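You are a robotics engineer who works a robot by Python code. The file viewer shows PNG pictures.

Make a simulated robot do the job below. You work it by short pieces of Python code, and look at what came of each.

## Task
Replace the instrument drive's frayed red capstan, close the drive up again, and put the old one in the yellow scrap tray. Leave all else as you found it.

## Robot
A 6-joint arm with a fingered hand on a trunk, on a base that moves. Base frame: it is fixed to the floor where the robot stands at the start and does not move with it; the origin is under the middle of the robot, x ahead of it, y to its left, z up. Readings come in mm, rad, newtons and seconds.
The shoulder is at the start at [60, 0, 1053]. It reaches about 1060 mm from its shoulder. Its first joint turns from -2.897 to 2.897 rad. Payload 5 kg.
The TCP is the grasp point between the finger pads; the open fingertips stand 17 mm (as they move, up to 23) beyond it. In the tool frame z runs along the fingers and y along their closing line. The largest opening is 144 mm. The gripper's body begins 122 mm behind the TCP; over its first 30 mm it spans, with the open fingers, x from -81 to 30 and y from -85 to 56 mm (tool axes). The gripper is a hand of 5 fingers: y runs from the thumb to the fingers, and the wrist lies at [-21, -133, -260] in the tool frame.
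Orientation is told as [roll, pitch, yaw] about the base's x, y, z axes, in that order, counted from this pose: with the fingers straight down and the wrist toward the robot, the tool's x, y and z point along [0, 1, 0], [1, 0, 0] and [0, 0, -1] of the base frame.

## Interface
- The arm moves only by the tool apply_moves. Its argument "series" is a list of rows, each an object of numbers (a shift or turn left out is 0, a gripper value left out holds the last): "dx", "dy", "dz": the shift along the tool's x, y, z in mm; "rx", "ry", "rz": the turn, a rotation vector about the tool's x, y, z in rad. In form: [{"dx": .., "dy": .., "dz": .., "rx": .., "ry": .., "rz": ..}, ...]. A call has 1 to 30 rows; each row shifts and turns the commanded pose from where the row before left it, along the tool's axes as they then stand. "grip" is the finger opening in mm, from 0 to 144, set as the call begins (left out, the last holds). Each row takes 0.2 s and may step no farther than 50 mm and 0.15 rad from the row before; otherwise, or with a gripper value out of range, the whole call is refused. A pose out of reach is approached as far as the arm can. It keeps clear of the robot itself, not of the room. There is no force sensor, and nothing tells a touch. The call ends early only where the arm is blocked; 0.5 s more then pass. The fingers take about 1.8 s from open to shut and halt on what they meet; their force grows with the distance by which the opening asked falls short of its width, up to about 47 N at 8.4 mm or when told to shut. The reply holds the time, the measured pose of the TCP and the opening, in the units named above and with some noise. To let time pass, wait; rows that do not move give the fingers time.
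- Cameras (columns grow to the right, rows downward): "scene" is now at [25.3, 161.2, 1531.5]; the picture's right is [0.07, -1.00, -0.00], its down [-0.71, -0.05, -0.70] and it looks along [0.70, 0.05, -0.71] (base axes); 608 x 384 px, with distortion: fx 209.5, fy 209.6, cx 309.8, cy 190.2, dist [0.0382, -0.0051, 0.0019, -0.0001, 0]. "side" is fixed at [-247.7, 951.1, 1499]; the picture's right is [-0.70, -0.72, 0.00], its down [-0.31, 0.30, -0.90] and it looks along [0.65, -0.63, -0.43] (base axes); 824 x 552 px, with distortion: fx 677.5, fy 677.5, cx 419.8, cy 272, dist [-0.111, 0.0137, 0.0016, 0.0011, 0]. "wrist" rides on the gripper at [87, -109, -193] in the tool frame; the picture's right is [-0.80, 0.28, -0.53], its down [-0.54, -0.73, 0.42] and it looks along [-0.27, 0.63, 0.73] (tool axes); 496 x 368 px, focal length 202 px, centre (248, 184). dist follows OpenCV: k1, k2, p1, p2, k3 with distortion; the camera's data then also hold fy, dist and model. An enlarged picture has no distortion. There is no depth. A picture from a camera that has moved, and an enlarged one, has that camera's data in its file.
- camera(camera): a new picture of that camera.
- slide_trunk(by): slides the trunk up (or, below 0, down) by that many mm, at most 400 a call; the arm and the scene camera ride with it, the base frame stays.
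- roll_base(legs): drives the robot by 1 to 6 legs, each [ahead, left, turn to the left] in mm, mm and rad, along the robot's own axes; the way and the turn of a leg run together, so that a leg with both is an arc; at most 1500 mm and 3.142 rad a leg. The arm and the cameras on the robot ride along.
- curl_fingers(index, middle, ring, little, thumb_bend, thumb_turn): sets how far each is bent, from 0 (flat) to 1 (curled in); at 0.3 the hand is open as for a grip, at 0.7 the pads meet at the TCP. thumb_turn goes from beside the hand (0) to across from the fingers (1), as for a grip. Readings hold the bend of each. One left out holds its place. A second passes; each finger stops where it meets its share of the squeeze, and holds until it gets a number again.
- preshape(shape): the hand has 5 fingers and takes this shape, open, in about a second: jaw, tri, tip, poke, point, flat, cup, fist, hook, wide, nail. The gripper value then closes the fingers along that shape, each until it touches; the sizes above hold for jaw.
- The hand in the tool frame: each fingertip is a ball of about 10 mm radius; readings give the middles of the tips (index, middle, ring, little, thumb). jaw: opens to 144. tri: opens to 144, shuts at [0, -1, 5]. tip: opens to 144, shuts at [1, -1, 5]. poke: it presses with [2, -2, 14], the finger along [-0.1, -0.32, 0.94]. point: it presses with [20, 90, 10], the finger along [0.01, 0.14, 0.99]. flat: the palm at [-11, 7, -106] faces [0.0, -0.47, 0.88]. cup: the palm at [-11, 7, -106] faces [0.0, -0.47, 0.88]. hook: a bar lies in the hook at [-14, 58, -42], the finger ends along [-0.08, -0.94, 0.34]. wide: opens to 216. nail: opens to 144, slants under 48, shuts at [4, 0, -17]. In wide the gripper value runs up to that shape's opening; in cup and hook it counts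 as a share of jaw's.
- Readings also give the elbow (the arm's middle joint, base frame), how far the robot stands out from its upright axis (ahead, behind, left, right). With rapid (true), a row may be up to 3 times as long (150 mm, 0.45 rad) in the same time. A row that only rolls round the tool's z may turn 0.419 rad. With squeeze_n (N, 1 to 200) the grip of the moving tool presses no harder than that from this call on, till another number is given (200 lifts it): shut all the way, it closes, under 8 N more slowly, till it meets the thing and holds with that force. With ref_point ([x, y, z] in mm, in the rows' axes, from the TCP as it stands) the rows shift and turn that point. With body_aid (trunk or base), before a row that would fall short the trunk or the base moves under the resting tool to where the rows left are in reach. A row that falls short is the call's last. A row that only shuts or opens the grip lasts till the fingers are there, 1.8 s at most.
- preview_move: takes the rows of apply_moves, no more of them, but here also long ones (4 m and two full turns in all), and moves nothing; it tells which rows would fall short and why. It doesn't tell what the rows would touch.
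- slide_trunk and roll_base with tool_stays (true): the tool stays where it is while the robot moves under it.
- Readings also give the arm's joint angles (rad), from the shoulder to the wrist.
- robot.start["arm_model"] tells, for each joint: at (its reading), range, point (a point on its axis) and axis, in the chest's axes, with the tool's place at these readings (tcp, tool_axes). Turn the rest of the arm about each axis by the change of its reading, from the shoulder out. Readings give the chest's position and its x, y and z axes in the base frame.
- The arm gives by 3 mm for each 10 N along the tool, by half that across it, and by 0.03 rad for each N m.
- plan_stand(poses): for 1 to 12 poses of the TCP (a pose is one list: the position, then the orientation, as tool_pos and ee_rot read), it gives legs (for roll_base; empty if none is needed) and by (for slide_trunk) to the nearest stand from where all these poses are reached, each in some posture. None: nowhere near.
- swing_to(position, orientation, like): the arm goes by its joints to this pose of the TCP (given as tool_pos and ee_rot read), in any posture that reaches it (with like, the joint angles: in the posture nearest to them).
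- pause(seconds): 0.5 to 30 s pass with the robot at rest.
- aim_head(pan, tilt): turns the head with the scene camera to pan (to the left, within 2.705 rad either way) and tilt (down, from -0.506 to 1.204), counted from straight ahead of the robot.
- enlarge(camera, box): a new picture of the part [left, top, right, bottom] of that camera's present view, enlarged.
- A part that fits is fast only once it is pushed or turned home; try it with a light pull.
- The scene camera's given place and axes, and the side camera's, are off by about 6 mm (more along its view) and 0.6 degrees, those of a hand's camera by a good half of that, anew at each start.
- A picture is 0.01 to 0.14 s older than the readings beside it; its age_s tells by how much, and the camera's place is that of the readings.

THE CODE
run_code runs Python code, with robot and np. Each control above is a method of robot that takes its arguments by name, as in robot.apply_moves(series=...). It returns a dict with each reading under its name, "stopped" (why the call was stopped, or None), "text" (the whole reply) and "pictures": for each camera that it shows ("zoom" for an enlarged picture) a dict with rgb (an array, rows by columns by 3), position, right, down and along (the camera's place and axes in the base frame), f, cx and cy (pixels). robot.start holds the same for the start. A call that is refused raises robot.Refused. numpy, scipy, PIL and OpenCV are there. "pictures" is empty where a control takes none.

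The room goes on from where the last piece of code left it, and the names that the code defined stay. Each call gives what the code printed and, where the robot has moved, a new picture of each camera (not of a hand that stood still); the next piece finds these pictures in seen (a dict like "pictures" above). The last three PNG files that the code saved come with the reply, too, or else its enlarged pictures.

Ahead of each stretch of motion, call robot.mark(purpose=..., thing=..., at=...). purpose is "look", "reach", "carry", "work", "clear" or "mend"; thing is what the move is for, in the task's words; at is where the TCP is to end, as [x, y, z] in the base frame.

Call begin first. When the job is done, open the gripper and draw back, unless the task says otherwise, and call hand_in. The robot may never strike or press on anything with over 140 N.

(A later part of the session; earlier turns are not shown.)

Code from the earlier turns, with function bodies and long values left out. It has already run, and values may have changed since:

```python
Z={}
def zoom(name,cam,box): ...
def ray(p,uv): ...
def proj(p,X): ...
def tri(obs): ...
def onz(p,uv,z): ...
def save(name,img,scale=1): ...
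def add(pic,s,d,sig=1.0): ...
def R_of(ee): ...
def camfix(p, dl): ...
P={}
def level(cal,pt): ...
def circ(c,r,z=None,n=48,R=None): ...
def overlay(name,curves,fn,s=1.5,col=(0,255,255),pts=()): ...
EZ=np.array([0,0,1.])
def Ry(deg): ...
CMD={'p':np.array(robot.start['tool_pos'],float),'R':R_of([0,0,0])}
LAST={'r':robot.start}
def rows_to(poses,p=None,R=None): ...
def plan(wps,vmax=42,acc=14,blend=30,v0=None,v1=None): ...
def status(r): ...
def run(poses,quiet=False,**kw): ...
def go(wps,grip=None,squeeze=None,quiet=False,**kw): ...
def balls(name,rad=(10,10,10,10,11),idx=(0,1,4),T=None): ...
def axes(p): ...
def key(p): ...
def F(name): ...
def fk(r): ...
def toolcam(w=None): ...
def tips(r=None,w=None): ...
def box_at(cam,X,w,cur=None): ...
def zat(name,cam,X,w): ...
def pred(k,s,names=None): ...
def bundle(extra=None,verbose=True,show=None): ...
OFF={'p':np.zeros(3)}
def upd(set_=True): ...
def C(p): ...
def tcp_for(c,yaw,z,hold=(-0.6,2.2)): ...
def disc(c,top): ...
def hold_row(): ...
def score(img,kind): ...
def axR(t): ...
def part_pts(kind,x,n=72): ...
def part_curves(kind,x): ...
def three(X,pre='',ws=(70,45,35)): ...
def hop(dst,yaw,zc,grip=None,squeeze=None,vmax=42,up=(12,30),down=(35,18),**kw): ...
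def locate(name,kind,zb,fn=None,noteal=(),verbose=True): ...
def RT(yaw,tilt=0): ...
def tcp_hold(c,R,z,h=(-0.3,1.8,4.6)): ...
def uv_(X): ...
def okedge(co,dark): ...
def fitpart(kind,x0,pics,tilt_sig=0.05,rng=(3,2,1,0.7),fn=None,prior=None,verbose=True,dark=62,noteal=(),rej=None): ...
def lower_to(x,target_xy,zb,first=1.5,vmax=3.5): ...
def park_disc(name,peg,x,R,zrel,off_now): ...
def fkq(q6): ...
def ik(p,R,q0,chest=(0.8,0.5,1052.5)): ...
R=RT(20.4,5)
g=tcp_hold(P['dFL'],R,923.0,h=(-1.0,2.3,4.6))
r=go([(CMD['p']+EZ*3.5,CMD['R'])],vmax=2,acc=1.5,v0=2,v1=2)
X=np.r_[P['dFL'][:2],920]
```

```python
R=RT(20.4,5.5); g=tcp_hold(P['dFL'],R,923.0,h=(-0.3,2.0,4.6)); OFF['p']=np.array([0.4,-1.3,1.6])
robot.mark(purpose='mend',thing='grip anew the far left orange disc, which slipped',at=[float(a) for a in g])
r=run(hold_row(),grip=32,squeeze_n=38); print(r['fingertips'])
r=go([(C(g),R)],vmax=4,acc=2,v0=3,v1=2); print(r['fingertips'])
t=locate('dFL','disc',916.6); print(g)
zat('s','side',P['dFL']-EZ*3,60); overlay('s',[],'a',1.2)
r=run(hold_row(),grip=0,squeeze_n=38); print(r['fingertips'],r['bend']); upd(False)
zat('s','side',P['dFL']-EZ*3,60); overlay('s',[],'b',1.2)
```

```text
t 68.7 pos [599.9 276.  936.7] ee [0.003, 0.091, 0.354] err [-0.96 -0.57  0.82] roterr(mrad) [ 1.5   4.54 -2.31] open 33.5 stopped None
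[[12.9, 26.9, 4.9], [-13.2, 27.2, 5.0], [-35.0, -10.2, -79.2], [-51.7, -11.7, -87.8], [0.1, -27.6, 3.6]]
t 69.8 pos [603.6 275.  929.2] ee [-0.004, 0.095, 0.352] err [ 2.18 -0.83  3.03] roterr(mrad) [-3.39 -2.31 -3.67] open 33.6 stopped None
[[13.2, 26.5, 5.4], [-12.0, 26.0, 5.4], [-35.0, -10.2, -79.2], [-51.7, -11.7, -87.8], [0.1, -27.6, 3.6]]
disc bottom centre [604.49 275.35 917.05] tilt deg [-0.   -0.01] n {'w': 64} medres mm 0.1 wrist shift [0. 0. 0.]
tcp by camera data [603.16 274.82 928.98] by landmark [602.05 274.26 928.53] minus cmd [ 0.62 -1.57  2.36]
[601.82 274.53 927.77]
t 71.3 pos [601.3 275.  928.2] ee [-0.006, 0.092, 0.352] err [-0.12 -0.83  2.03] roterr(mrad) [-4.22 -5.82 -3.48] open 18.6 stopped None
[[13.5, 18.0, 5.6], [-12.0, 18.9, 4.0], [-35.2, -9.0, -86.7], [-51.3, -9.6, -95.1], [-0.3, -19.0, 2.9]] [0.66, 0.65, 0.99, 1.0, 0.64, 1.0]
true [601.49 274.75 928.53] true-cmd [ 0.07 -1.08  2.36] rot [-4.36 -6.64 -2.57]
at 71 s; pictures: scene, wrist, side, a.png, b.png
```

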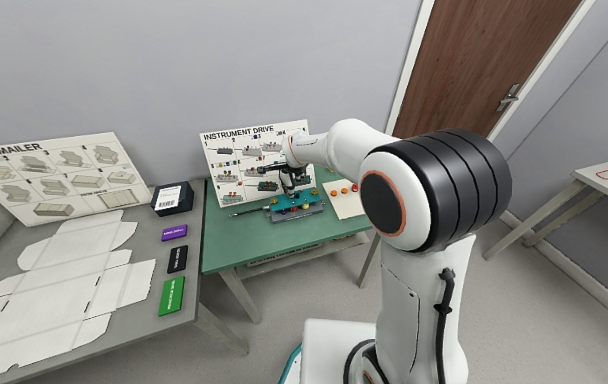

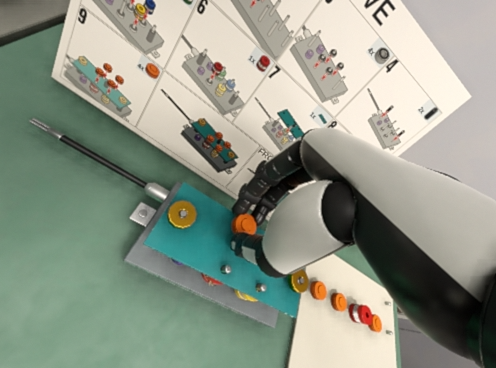

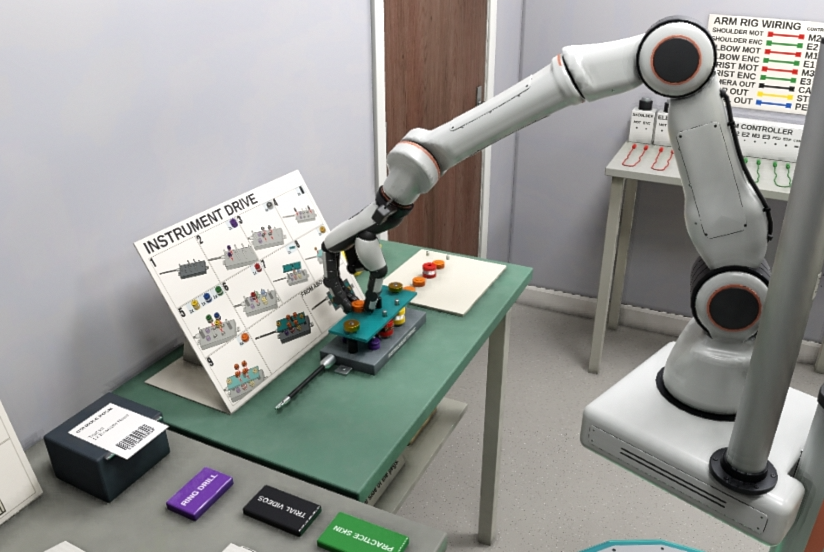

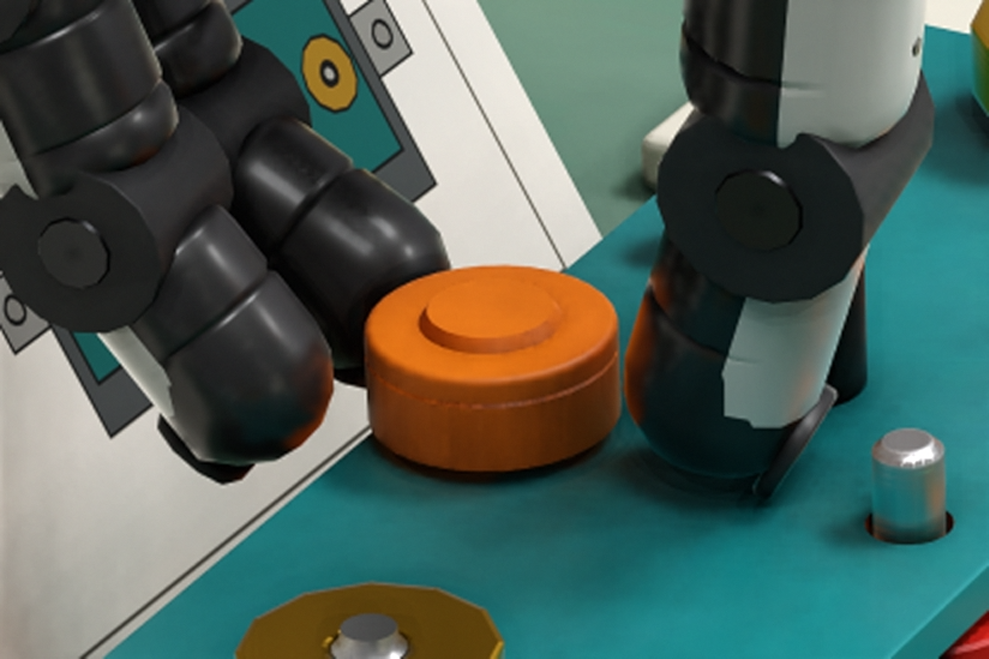

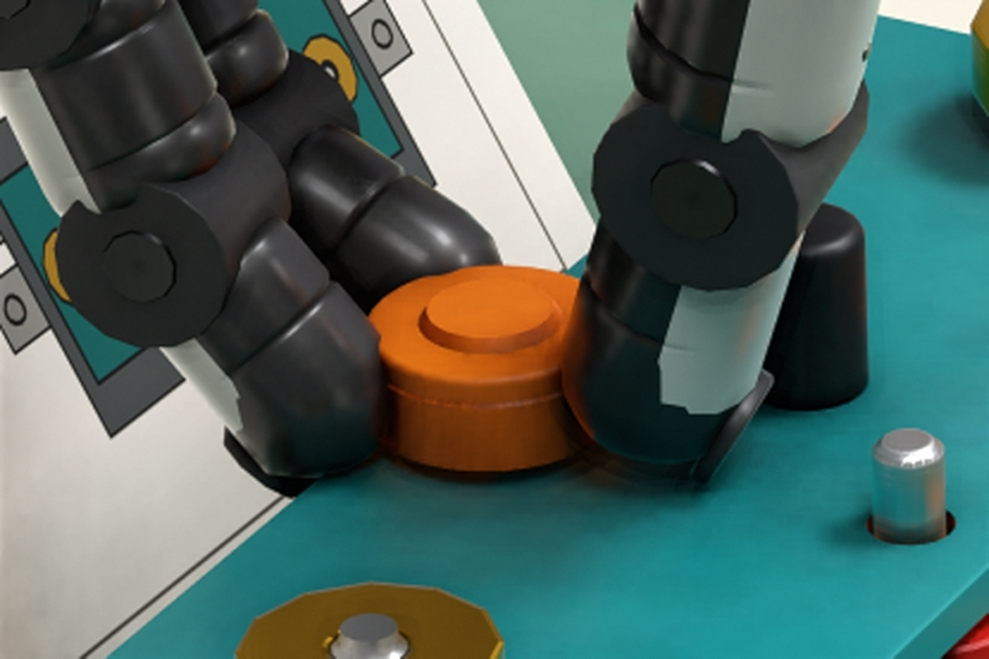

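```python
robot.mark(purpose='work',thing='pull the far left orange disc off its shaft',at=[float(a) for a in CMD['p']+EZ*20])
h=np.array([-0.3,2.0,4.6]); c0=CMD['p']+CMD['R']@h
def pose_at(dz,tilt): 
    R=RT(20.4,tilt); return (c0+EZ*dz-R@h,R)
r=run([pose_at(1,4.2),pose_at(2.6,3),pose_at(4.5,2),pose_at(6,1.5)]); print(r['fingertips'],r['bend']); upd(False)
X=np.r_[P['dFL'][:2],919]
x=fitpart('disc',X,three(X+EZ*5),fn='a',rng=(4,3,2,1,0.7))
zat('s','side',P['dFL']-EZ*3,60); overlay('s',[],'b',1.2)
```

```text
t 72.5 pos [601.8 274.6 934. ] ee [0.001, 0.029, 0.355] err [ 0.69 -1.12  1.95] roterr(mrad) [-0.04  2.99 -1.07] open 18.0 stopped None
[[12.2, 18.5, 4.6], [-12.0, 18.9, 4.0], [-35.4, -5.9, -92.9], [-51.7, -7.6, -99.9], [-0.3, -19.0, 2.9]] [0.65, 0.66, 1.0, 1.0, 0.64, 1.0]
true [600.34 274.6  934.71] true-cmd [-0.77 -1.11  2.66] rot [ 1.24  2.68 -3.27]
disc bottom centre [604.38 274.79 922.09] tilt deg [ 0.36 -2.38] n {'w': 14, 's': 17, 'c': 2} medres mm 0.03 wrist shift [0.38 0.16 0.17]
at 73 s; pictures: scene, wrist, side, a.png, b.png
```

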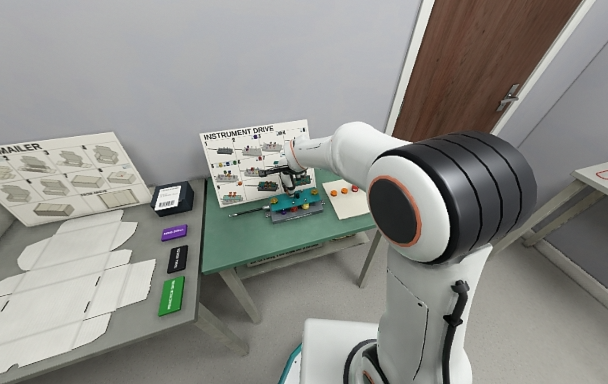

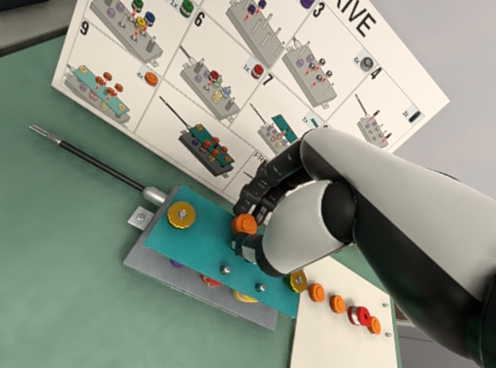

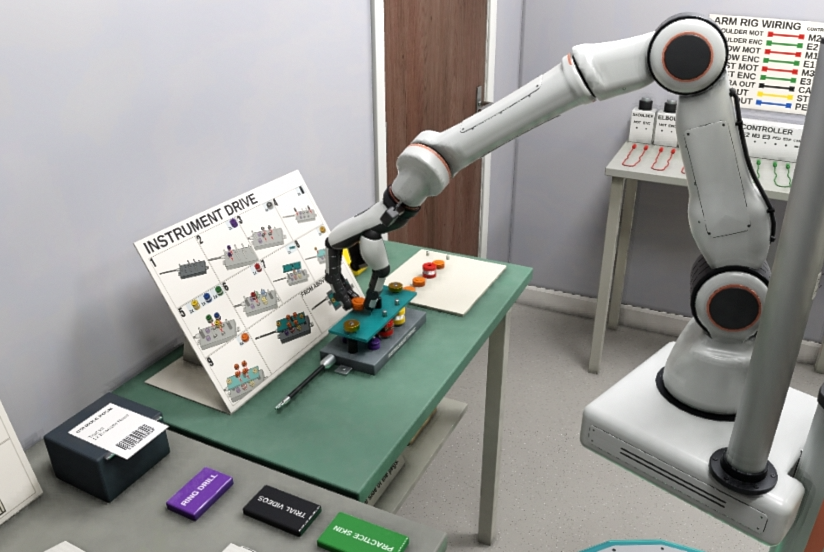

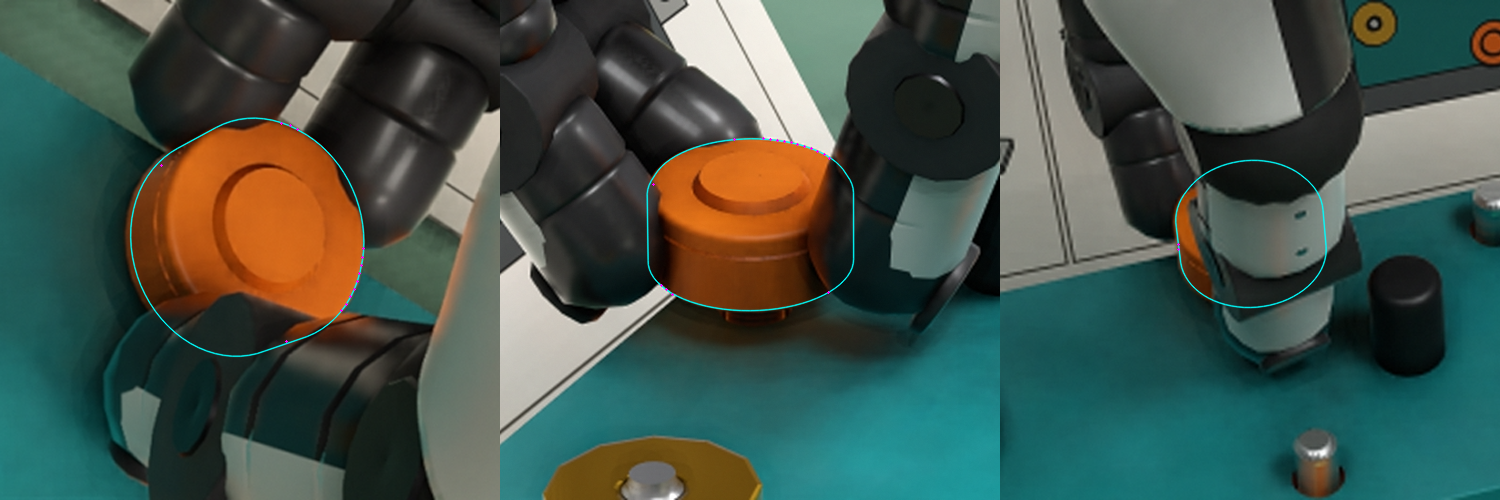

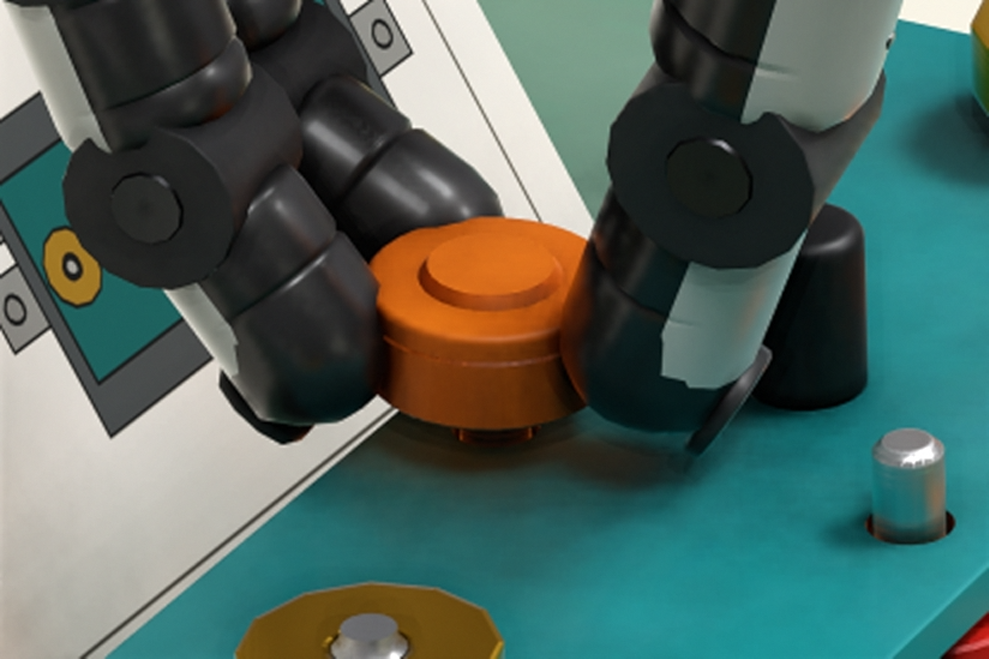

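```python
r=run([pose_at(9,2.5),pose_at(15,4)])
x=fitpart('disc',np.r_[P['dFL'][:2],931],three(np.r_[P['dFL'][:2],937]),fn='c',rng=(4,3,2,1,0.7)); print(r['fingertips'])
assert abs(x[2]-931)<2.5
x=park_disc('dFL','p5',x,RT(36,4.5),864.3,np.array([0.6,-1.4,1.8]))
```

```text
t 73.4 pos [602.1 276.2 942.9] ee [0.0, 0.072, 0.359] err [0.79 0.41 1.77] roterr(mrad) [-0.77  2.05  2.95] open 17.9 stopped None
disc bottom centre [604.06 274.93 931.72] tilt deg [-1.16 -1.23] n {'w': 25, 's': 32, 'c': 13} medres mm 0.06 wrist shift [0.06 0.33 0.4 ]
[[12.2, 18.5, 4.6], [-12.0, 18.9, 4.0], [-35.4, -5.9, -92.9], [-51.7, -7.6, -99.9], [-0.3, -19.0, 2.9]]
in hand [-0.24  2.98 11.03]
t 77.4 pos [733.4 -92.4 884.8] ee [-0.003, 0.082, 0.623] err [2.75 1.32 1.07] roterr(mrad) [-4.45  1.05 -5.08] open 18.0 stopped None
[[12.2, 18.5, 4.6], [-12.0, 18.9, 4.0], [-35.4, -5.9, -92.9], [-51.7, -7.6, -99.9], [-0.3, -19.0, 2.9]]
disc bottom centre [735.5  -93.18 873.83] tilt deg [-1.3  -0.83] n {'w': 32, 's': 45, 'c': 26} medres mm 0.06 wrist shift [0.31 0.2  0.69]
[733.3  -94.68 868.62]
t 78.5 pos [730.5 -96.4 876.8] ee [-0.003, 0.082, 0.623] err [ 2.06 -1.18  2.6 ] roterr(mrad) [-4.45  1.05 -5.08] open 18.1 stopped None
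disc bottom centre [732.98 -95.49 865.  ] tilt deg [-0.94 -1.15] n {'w': 30, 's': 40, 'c': 8} medres mm 0.06 wrist shift [0.04 0.9  0.27]
t 80.0 pos [729.5 -95.7 876.9] ee [-0.003, 0.082, 0.623] err [ 1.06 -0.48  2.7 ] roterr(mrad) [-4.45  1.05 -5.08] open 34.3 stopped None
disc bottom centre [733.41 -95.78 859.58] tilt deg [-0.01  0.01] n {'w': 39, 's': 59, 'c': 69} medres mm 0.08 wrist shift [ 0.02  1.46 -0.03]
at 80 s; pictures: scene, wrist, side, c.png, a.png, b.png
```

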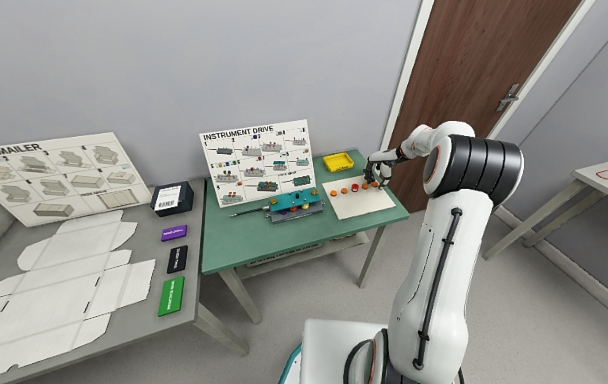

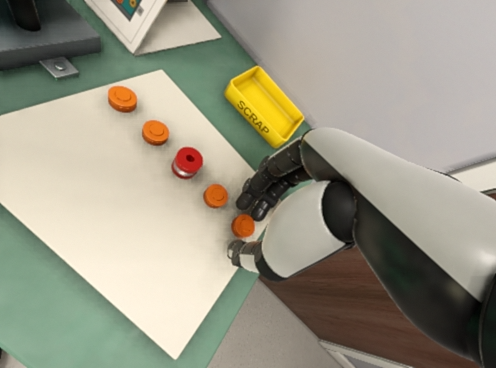

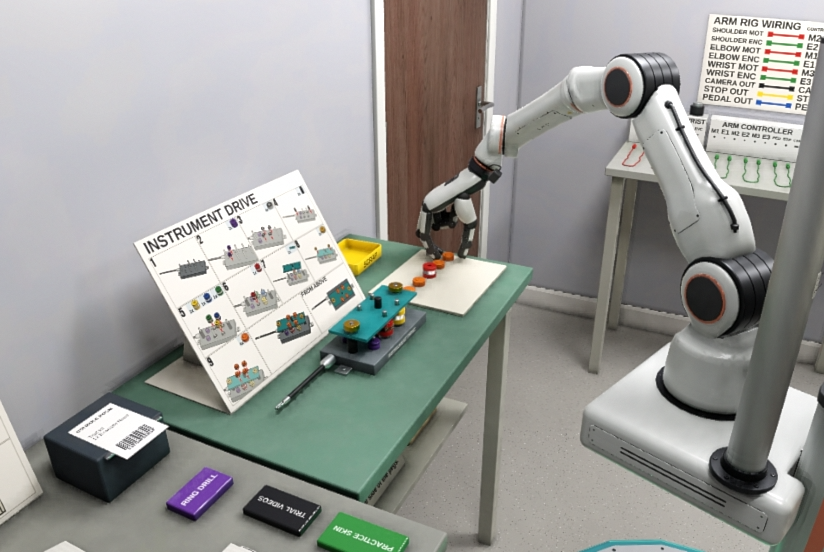

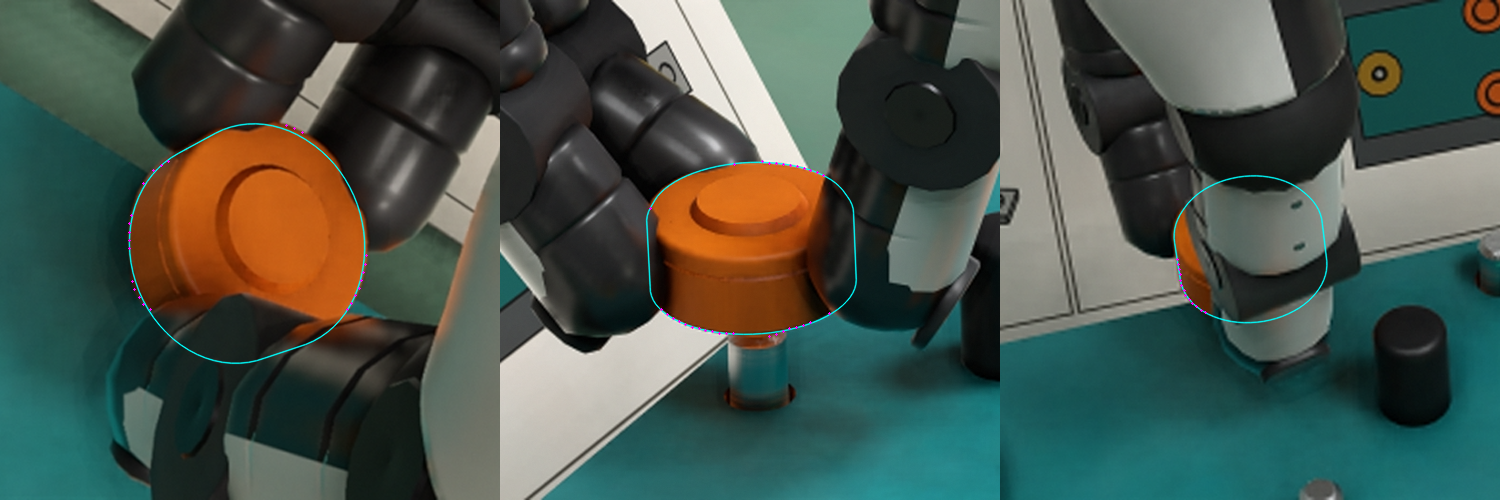

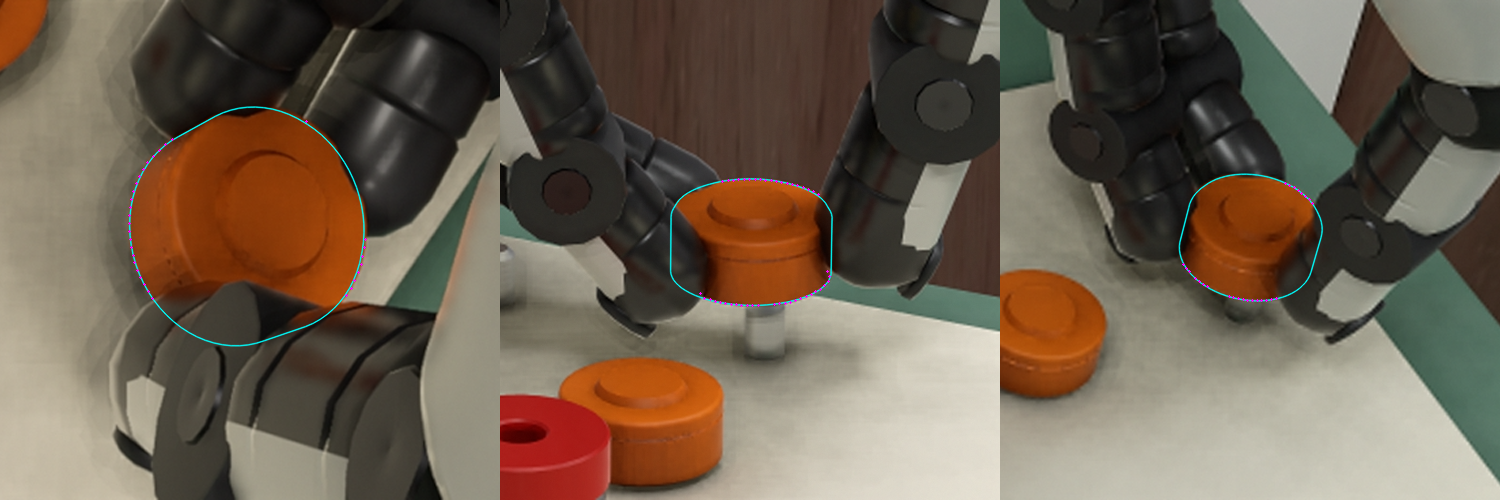

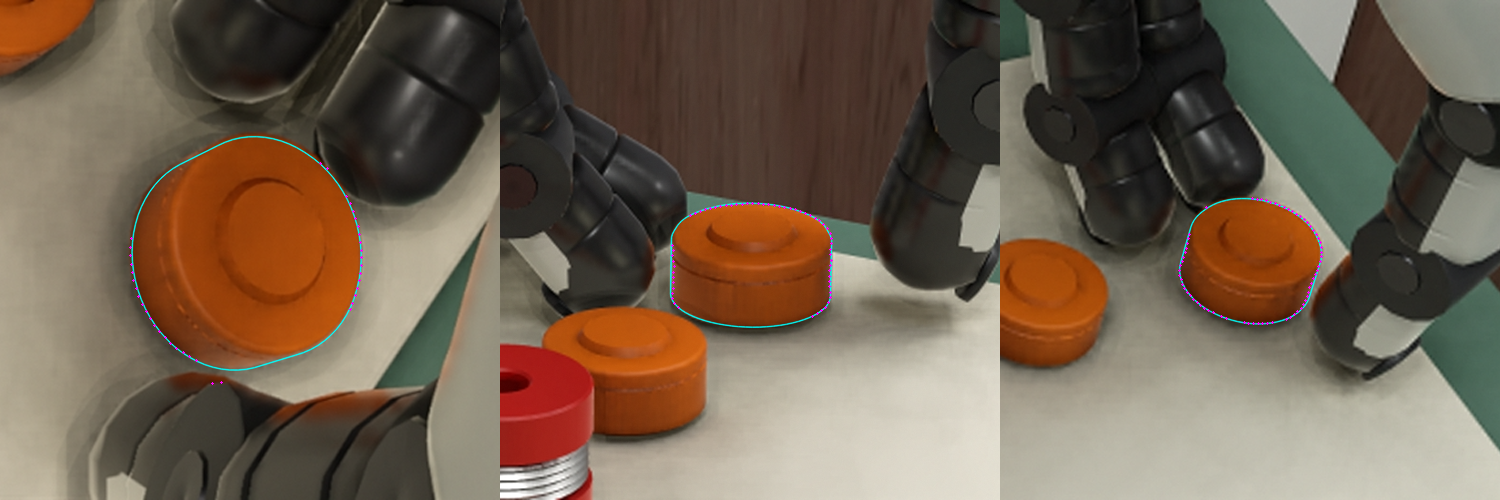

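```python
OFF['p']=np.array([0.6,-1.7,1.5])
R=RT(85,-5); g=tcp_hold(P['nutR'],R,925.0)
robot.mark(purpose='reach',thing='right gold nut of the instrument drive',at=[float(a) for a in g])
r=hop(C(g+EZ*20),R,966,up=(55,40),down=(35,12)); print(r['fingertips'])
X=np.r_[P['nutR'][:2],915.0]
x=fitpart('nut',X,three(X+EZ*8),fn='a',tilt_sig=0.01); print(P['nutR'])
t=locate('nutR','nut',915.0); print(g)
zoom('t','scene',[283,148,308,168]); save('b',Z['t']['rgb'],1.5)
```

```text
t 83.8 pos [611.5 177.  948.6] ee [0.0, -0.084, 1.485] err [ 0.5  -0.2   0.67] roterr(mrad) [-3.25  0.28  1.47] open 33.2 stopped None
[[11.8, 27.2, 4.9], [-12.1, 27.0, 5.2], [-35.0, -9.8, -78.8], [-51.8, -11.8, -88.4], [-0.1, -27.4, 5.8]]
nut bottom centre [612.13 177.77 914.64] tilt deg [-1.04  1.7 ] n {'w': 63, 's': 37, 'c': 56} medres mm 0.13 wrist shift [-0.22 -0.03 -0.82]
[612.09 177.66 931.1 ]
nut bottom centre [611.94 177.63 914.09] tilt deg [-0.02  0.02] n {'w': 63} medres mm 0.2 wrist shift [0. 0. 0.]
tcp by camera data [610.89 175.5  948.08] by landmark [611.05 175.53 948.99] minus cmd [ 0.04 -1.67  1.07]
[611.6  175.5  929.43]
at 84 s; pictures: scene, wrist, side, a.png, b.png
```

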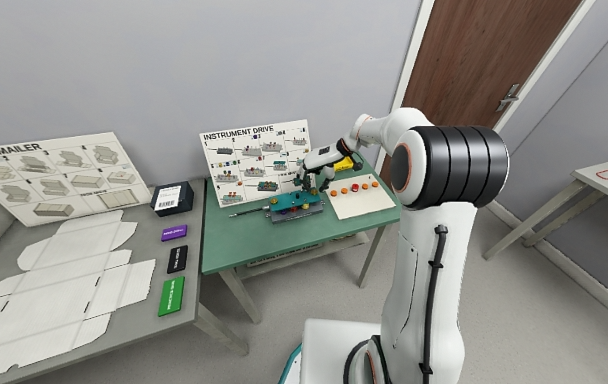

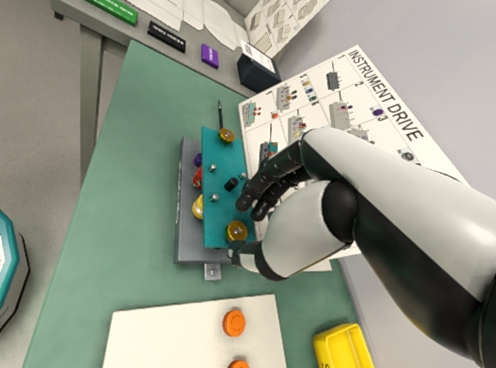

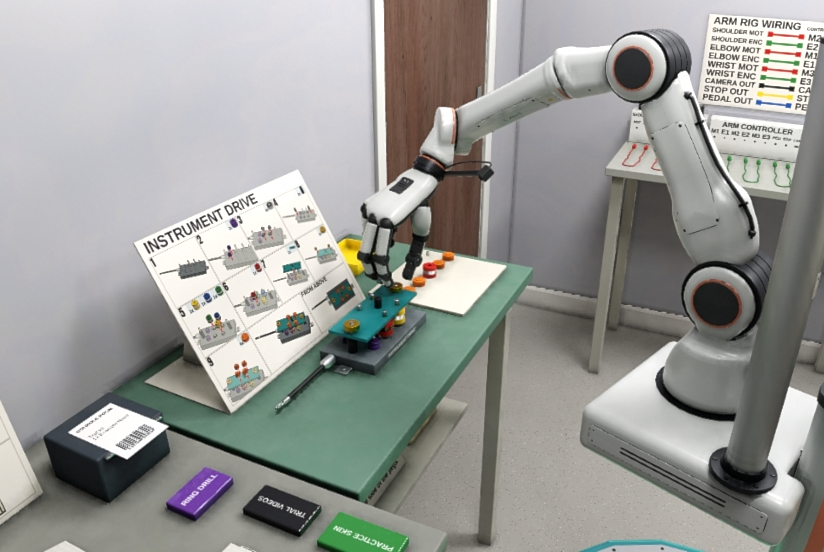

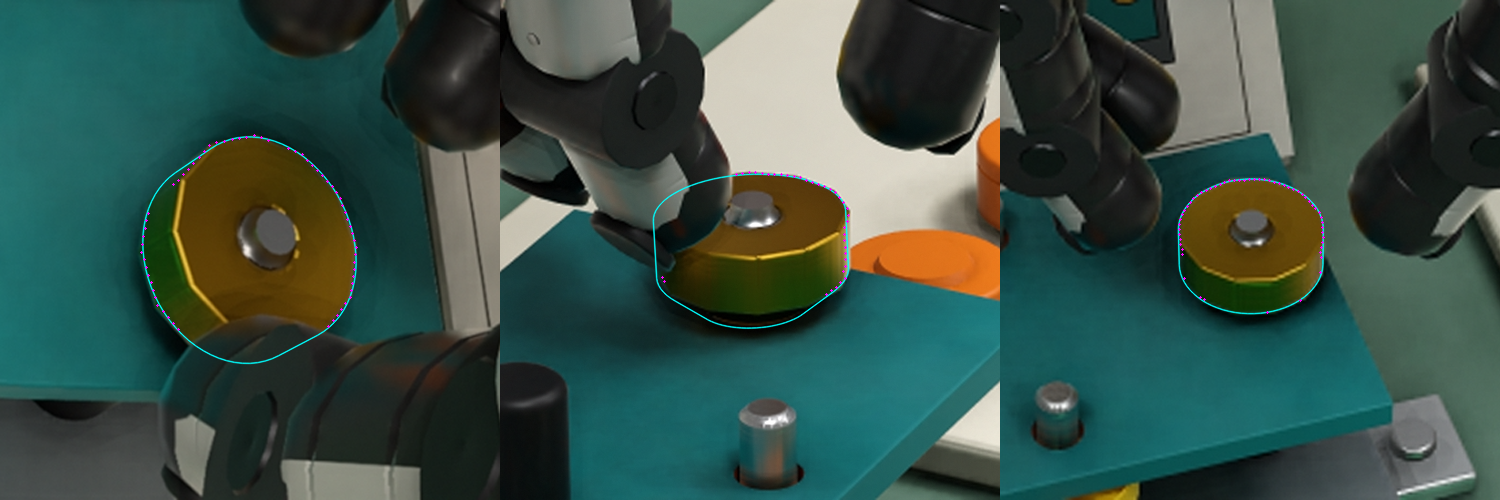

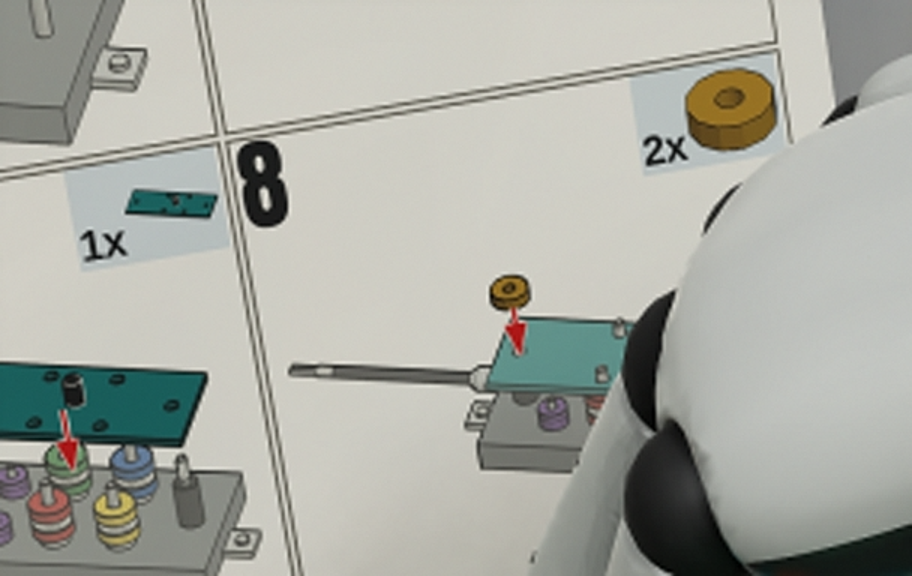

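```python
OFF['p']=np.array([0.2,-1.6,1.4])
r=go([(C(g+EZ*13),R),(C(g),R)],vmax=7,acc=3,v0=5,v1=2,blend=3); print(r['fingertips'])
t=locate('nutR','nut',914.6); print(g)
assert t[2]-g[2]<2.8
r=run(hold_row()*2,grip=0,squeeze_n=32); print(r['fingertips']); upd(False)
pn0=CMD['p'].copy()
zat('c','scene',P['nutR']-EZ*5,35); save('a',Z['c']['rgb'],1.5)
robot.mark(purpose='work',thing='pull the right gold nut off its post',at=[float(a) for a in CMD['p']+EZ*20])
r=go([(CMD['p']+EZ*6.5,CMD['R'])],vmax=2.2,acc=1.5,v0=2.2,v1=2.2); print(r['fingertips']); upd(False)
zat('c','scene',P['nutR']-EZ*5,35); save('b',Z['c']['rgb'],1.5)
X=np.r_[P['nutR'][:2],917.5]
x=fitpart('nut',X,three(X+EZ*5),fn='c',rng=(4,3,2,1,0.7),tilt_sig=0.02)
```

```text
t 85.1 pos [612.8 175.3 929.3] ee [0.0, -0.084, 1.485] err [ 1.4  -1.8   1.27] roterr(mrad) [-3.25  0.28  1.47] open 33.2 stopped None
[[11.8, 27.2, 4.9], [-12.1, 27.0, 5.2], [-35.0, -9.8, -78.8], [-51.8, -11.8, -88.4], [-0.1, -27.4, 5.8]]
nut bottom centre [613.09 178.7  914.  ] tilt deg [-0.    0.02] n {'w': 53} medres mm 0.18 wrist shift [0. 0. 0.]
tcp by camera data [612.94 176.21 928.68] by landmark [611.93 175.17 929.29] minus cmd [ 0.53 -1.93  1.26]
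[611.6  175.5  929.43]
t 86.8 pos [611.8 174.9 929.4] ee [0.0, -0.084, 1.485] err [ 0.4  -2.2   1.37] roterr(mrad) [-3.25  0.28  1.47] open 19.4 stopped None
[[12.8, 19.0, 5.1], [-13.3, 17.9, 4.8], [-34.7, -8.8, -87.7], [-51.1, -8.8, -95.5], [-1.2, -18.5, 3.4]]
true [613.41 174.96 929.16] true-cmd [ 2.01 -2.14  1.13] rot [-1.63 -1.17 -0.87]
t 87.6 pos [613.6 174.8 930.1] ee [-0.001, -0.083, 1.486] err [ 2.2  -2.3  -4.43] roterr(mrad) [-4.34 -0.63  2.39] open 18.6 stopped None
[[12.8, 19.0, 5.1], [-12.6, 19.1, 5.0], [-34.9, -6.7, -92.5], [-52.1, -8.8, -100.1], [-0.7, -19.3, 4.2]]
true [612.88 175.54 931.01] true-cmd [ 1.47 -1.57 -3.52] rot [-5.08  0.33  2.24]
nut bottom centre [612.32 178.02 914.55] tilt deg [-2.1   1.59] n {'w': 15, 's': 20, 'c': 23} medres mm 0.1 wrist shift [ 0.75 -0.03  0.15]
at 88 s; pictures: scene, wrist, side, a.png, b.png, c.png
```

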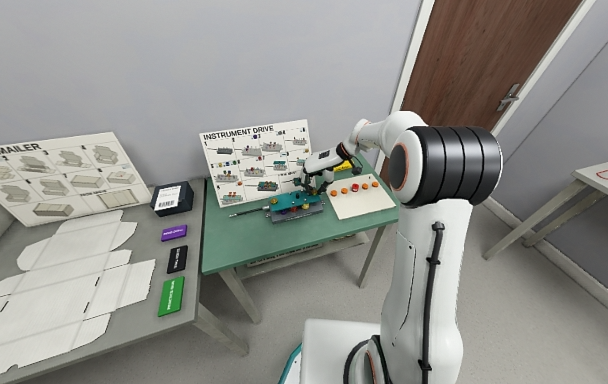

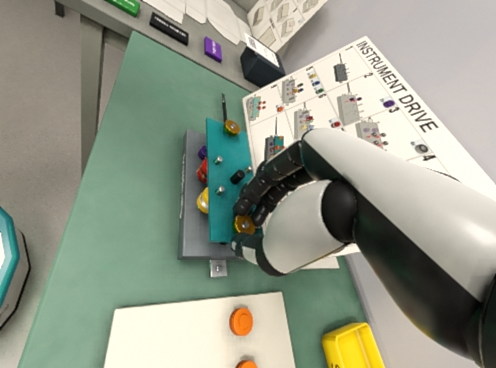

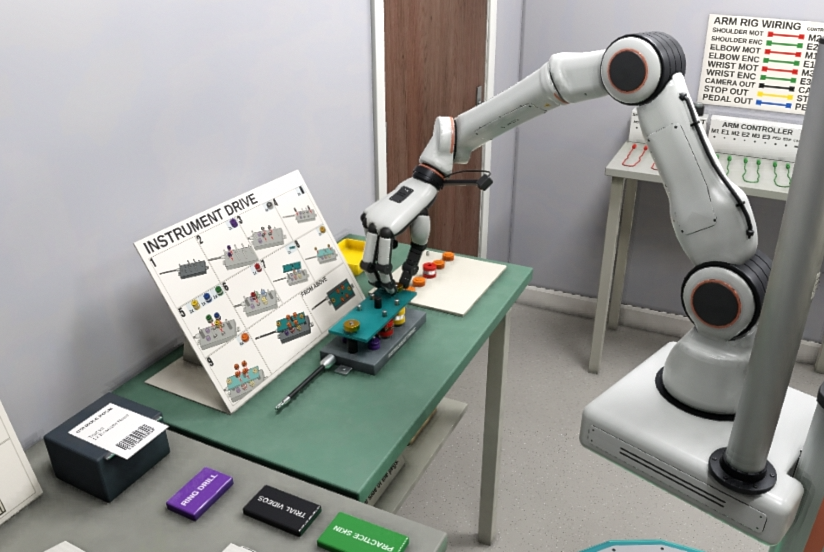

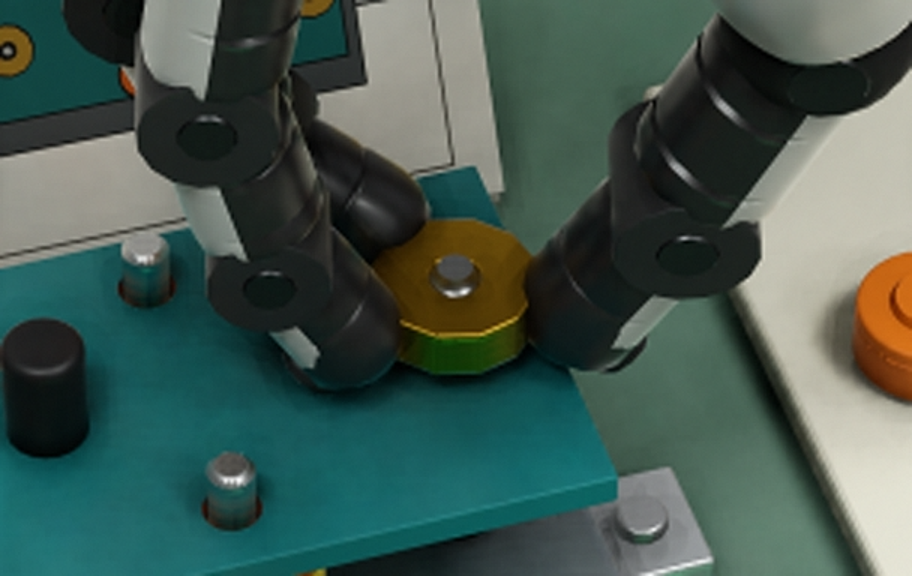

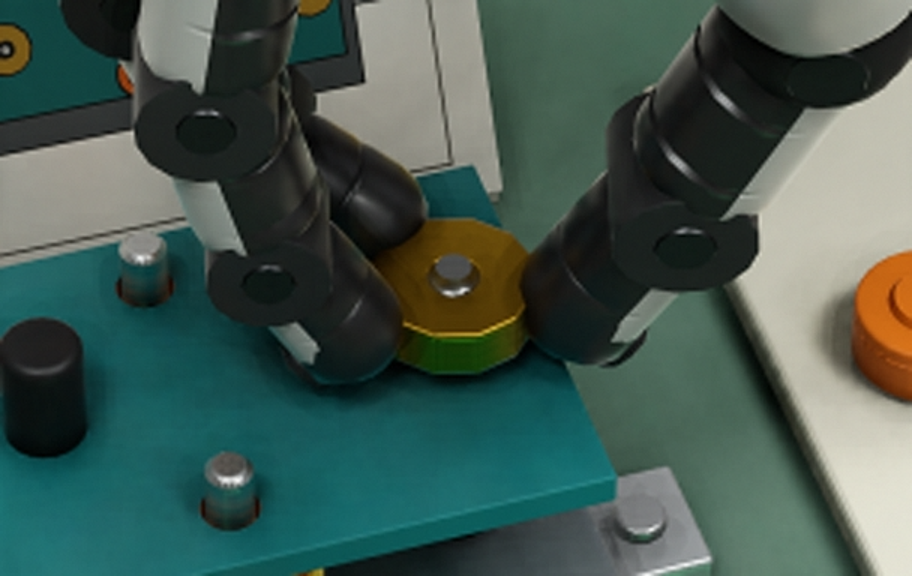

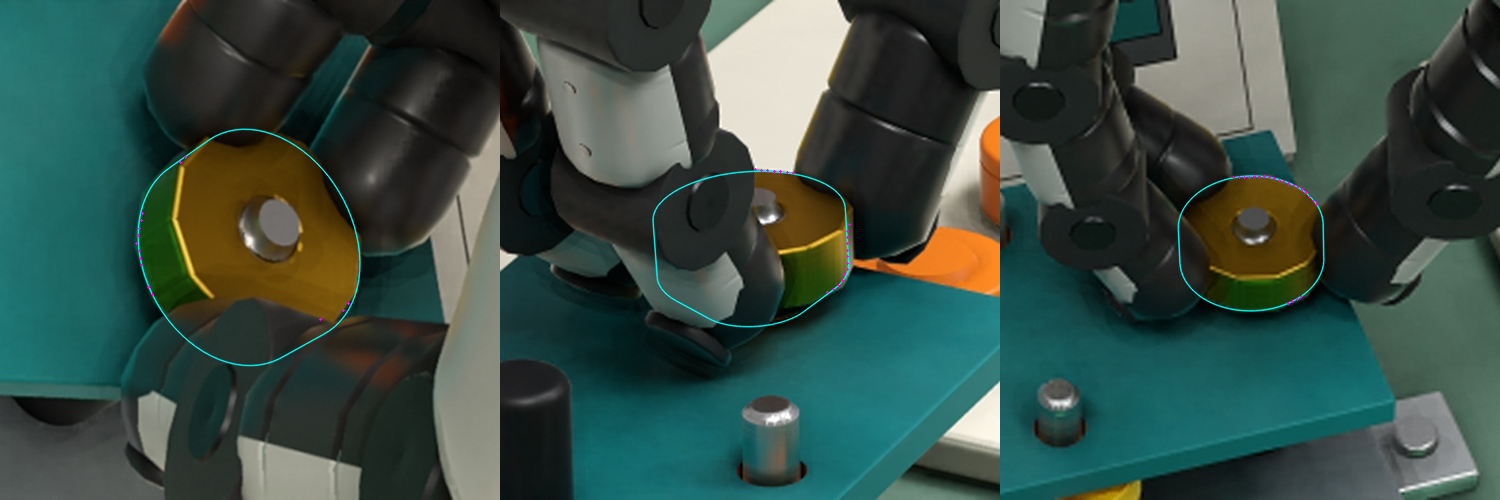

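```python
h=np.array([-0.3,1.8,4.6]); c0=pn0+CMD['R']@h
def turn_poses(c0,y0,y1,tilt,dz0,dz1,step=8.0,h=h):
    L=abs(y1-y0)
    for n in range(1,100):
        i=np.arange(n); st=np.minimum(np.minimum(3+3*i,3+3*(n-1-i)),step)
        if st.sum()>=L: break
    f=np.cumsum(st)/st.sum(); out=[]
    for a in f:
        R=RT(y0+(y1-y0)*a,tilt if np.isscalar(tilt) else tilt[0]+(tilt[1]-tilt[0])*a); out.append((c0+EZ*(dz0+(dz1-dz0)*a)-R@h,R))
    return out
ps=[(c0+EZ*3.5-CMD['R']@h,CMD['R'])]+turn_poses(c0,85,133,-5,1.5,2.0)
print(robot.preview_move(series=rows_to(ps))['text'][:200])
robot.mark(purpose='work',thing='unscrew the right gold nut',at=[float(a) for a in ps[-1][0]])
r=run(ps); print(r['fingertips'],r['joint angles']); upd(False)
zat('c','scene',P['nutR']-EZ*5,35); save('b',Z['c']['rgb'],1.5)
X=np.r_[P['nutR'][:2],915]
x=fitpart('nut',X,three(X+EZ*7.5),fn='c',rng=(4,3,2,1,0.7),tilt_sig=0.02)
```

```text
every row is in reach
fingertips at the last pose, as now bent (base frame): [[591.0, 182.0, 928.0], [610.0, 200.0, 928.0], [650.0, 190.0, 1023.0], [663.0, 200.0, 1030.0], [627.0, 164.0, 926.0]]
t 89.8 pos [614.5 177.8 931. ] ee [-0.002, -0.089, 2.323] err [1.33 0.35 0.97] roterr(mrad) [ 2.63 -0.27  1.54] open 18.2 stopped None
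[[12.8, 19.0, 5.1], [-13.0, 18.1, 4.6], [-34.9, -6.7, -92.5], [-52.1, -8.8, -100.1], [0.0, -18.7, 4.0]] [-0.113, 0.785, 0.0, 1.117, -0.147, 2.11, -2.993]
true [614.32 177.21 930.95] true-cmd [ 1.15 -0.25  0.92] rot [2.67 0.28 1.51]
nut bottom centre [612.21 178.56 914.63] tilt deg [-0.09  0.47] n {'w': 25, 'c': 23} medres mm 0.11 wrist shift [0.1  0.44 0.09]
at 90 s; pictures: scene, wrist, side, b.png, c.png
```

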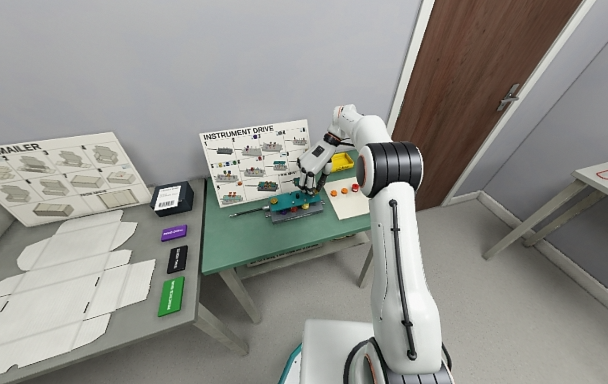

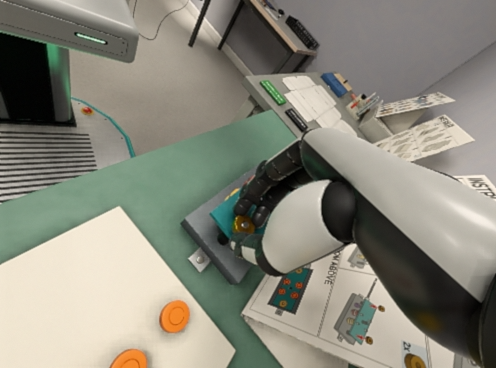

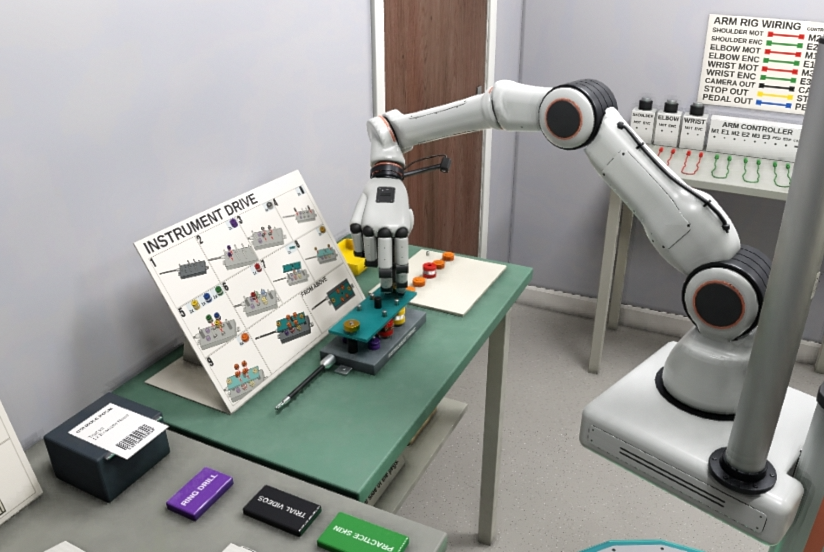

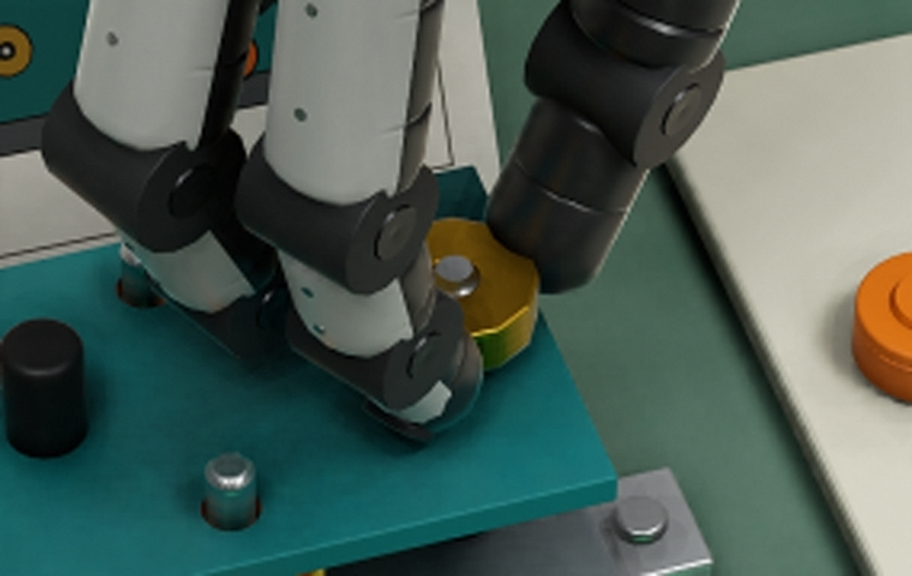

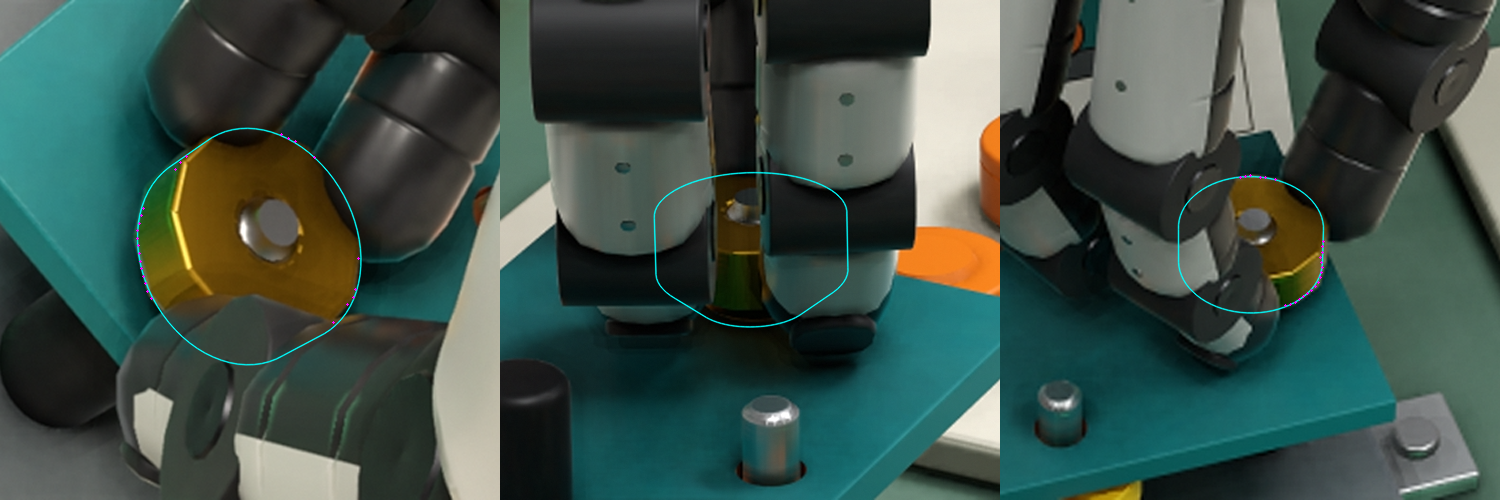

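```python
ps=[(CMD['p']+EZ*1.7,CMD['R']),(CMD['p']+EZ*3.4,CMD['R'])]
print(robot.preview_move(series=rows_to(ps))['text'][:100])
r=run(ps); print(r['fingertips'],r['joint angles']); upd(False)
zat('c','scene',P['nutR']-EZ*5,35); save('b',Z['c']['rgb'],1.5)
x=fitpart('nut',X,three(X+EZ*7.5),fn='c',rng=(4,3,2,1,0.7),tilt_sig=0.02)
```

```text
every row is in reach
fingertips at the last pose, as now bent (base frame): [[591.0, 182.0, 931.0],
t 90.3 pos [614.5 177.6 931.4] ee [0.004, -0.09, 2.323] err [ 1.33  0.15 -2.03] roterr(mrad) [-0.72  4.78  2.07] open 18.6 stopped None
[[12.8, 19.0, 5.1], [-13.0, 18.1, 4.6], [-36.2, -6.2, -93.4], [-52.1, -8.8, -100.1], [-0.1, -19.2, 2.8]] [-0.115, 0.785, 0.0, 1.112, -0.154, 2.115, -2.991]
true [614.33 177.18 930.87] true-cmd [ 1.16 -0.28 -2.56] rot [ 0.68  5.93 -0.07]
nut bottom centre [612.44 178.65 914.48] tilt deg [0.19 0.28] n {'w': 24, 'c': 22} medres mm 0.1 wrist shift [0.11 0.4  0.08]
at 90 s; pictures: scene, wrist, side, b.png, c.png
```

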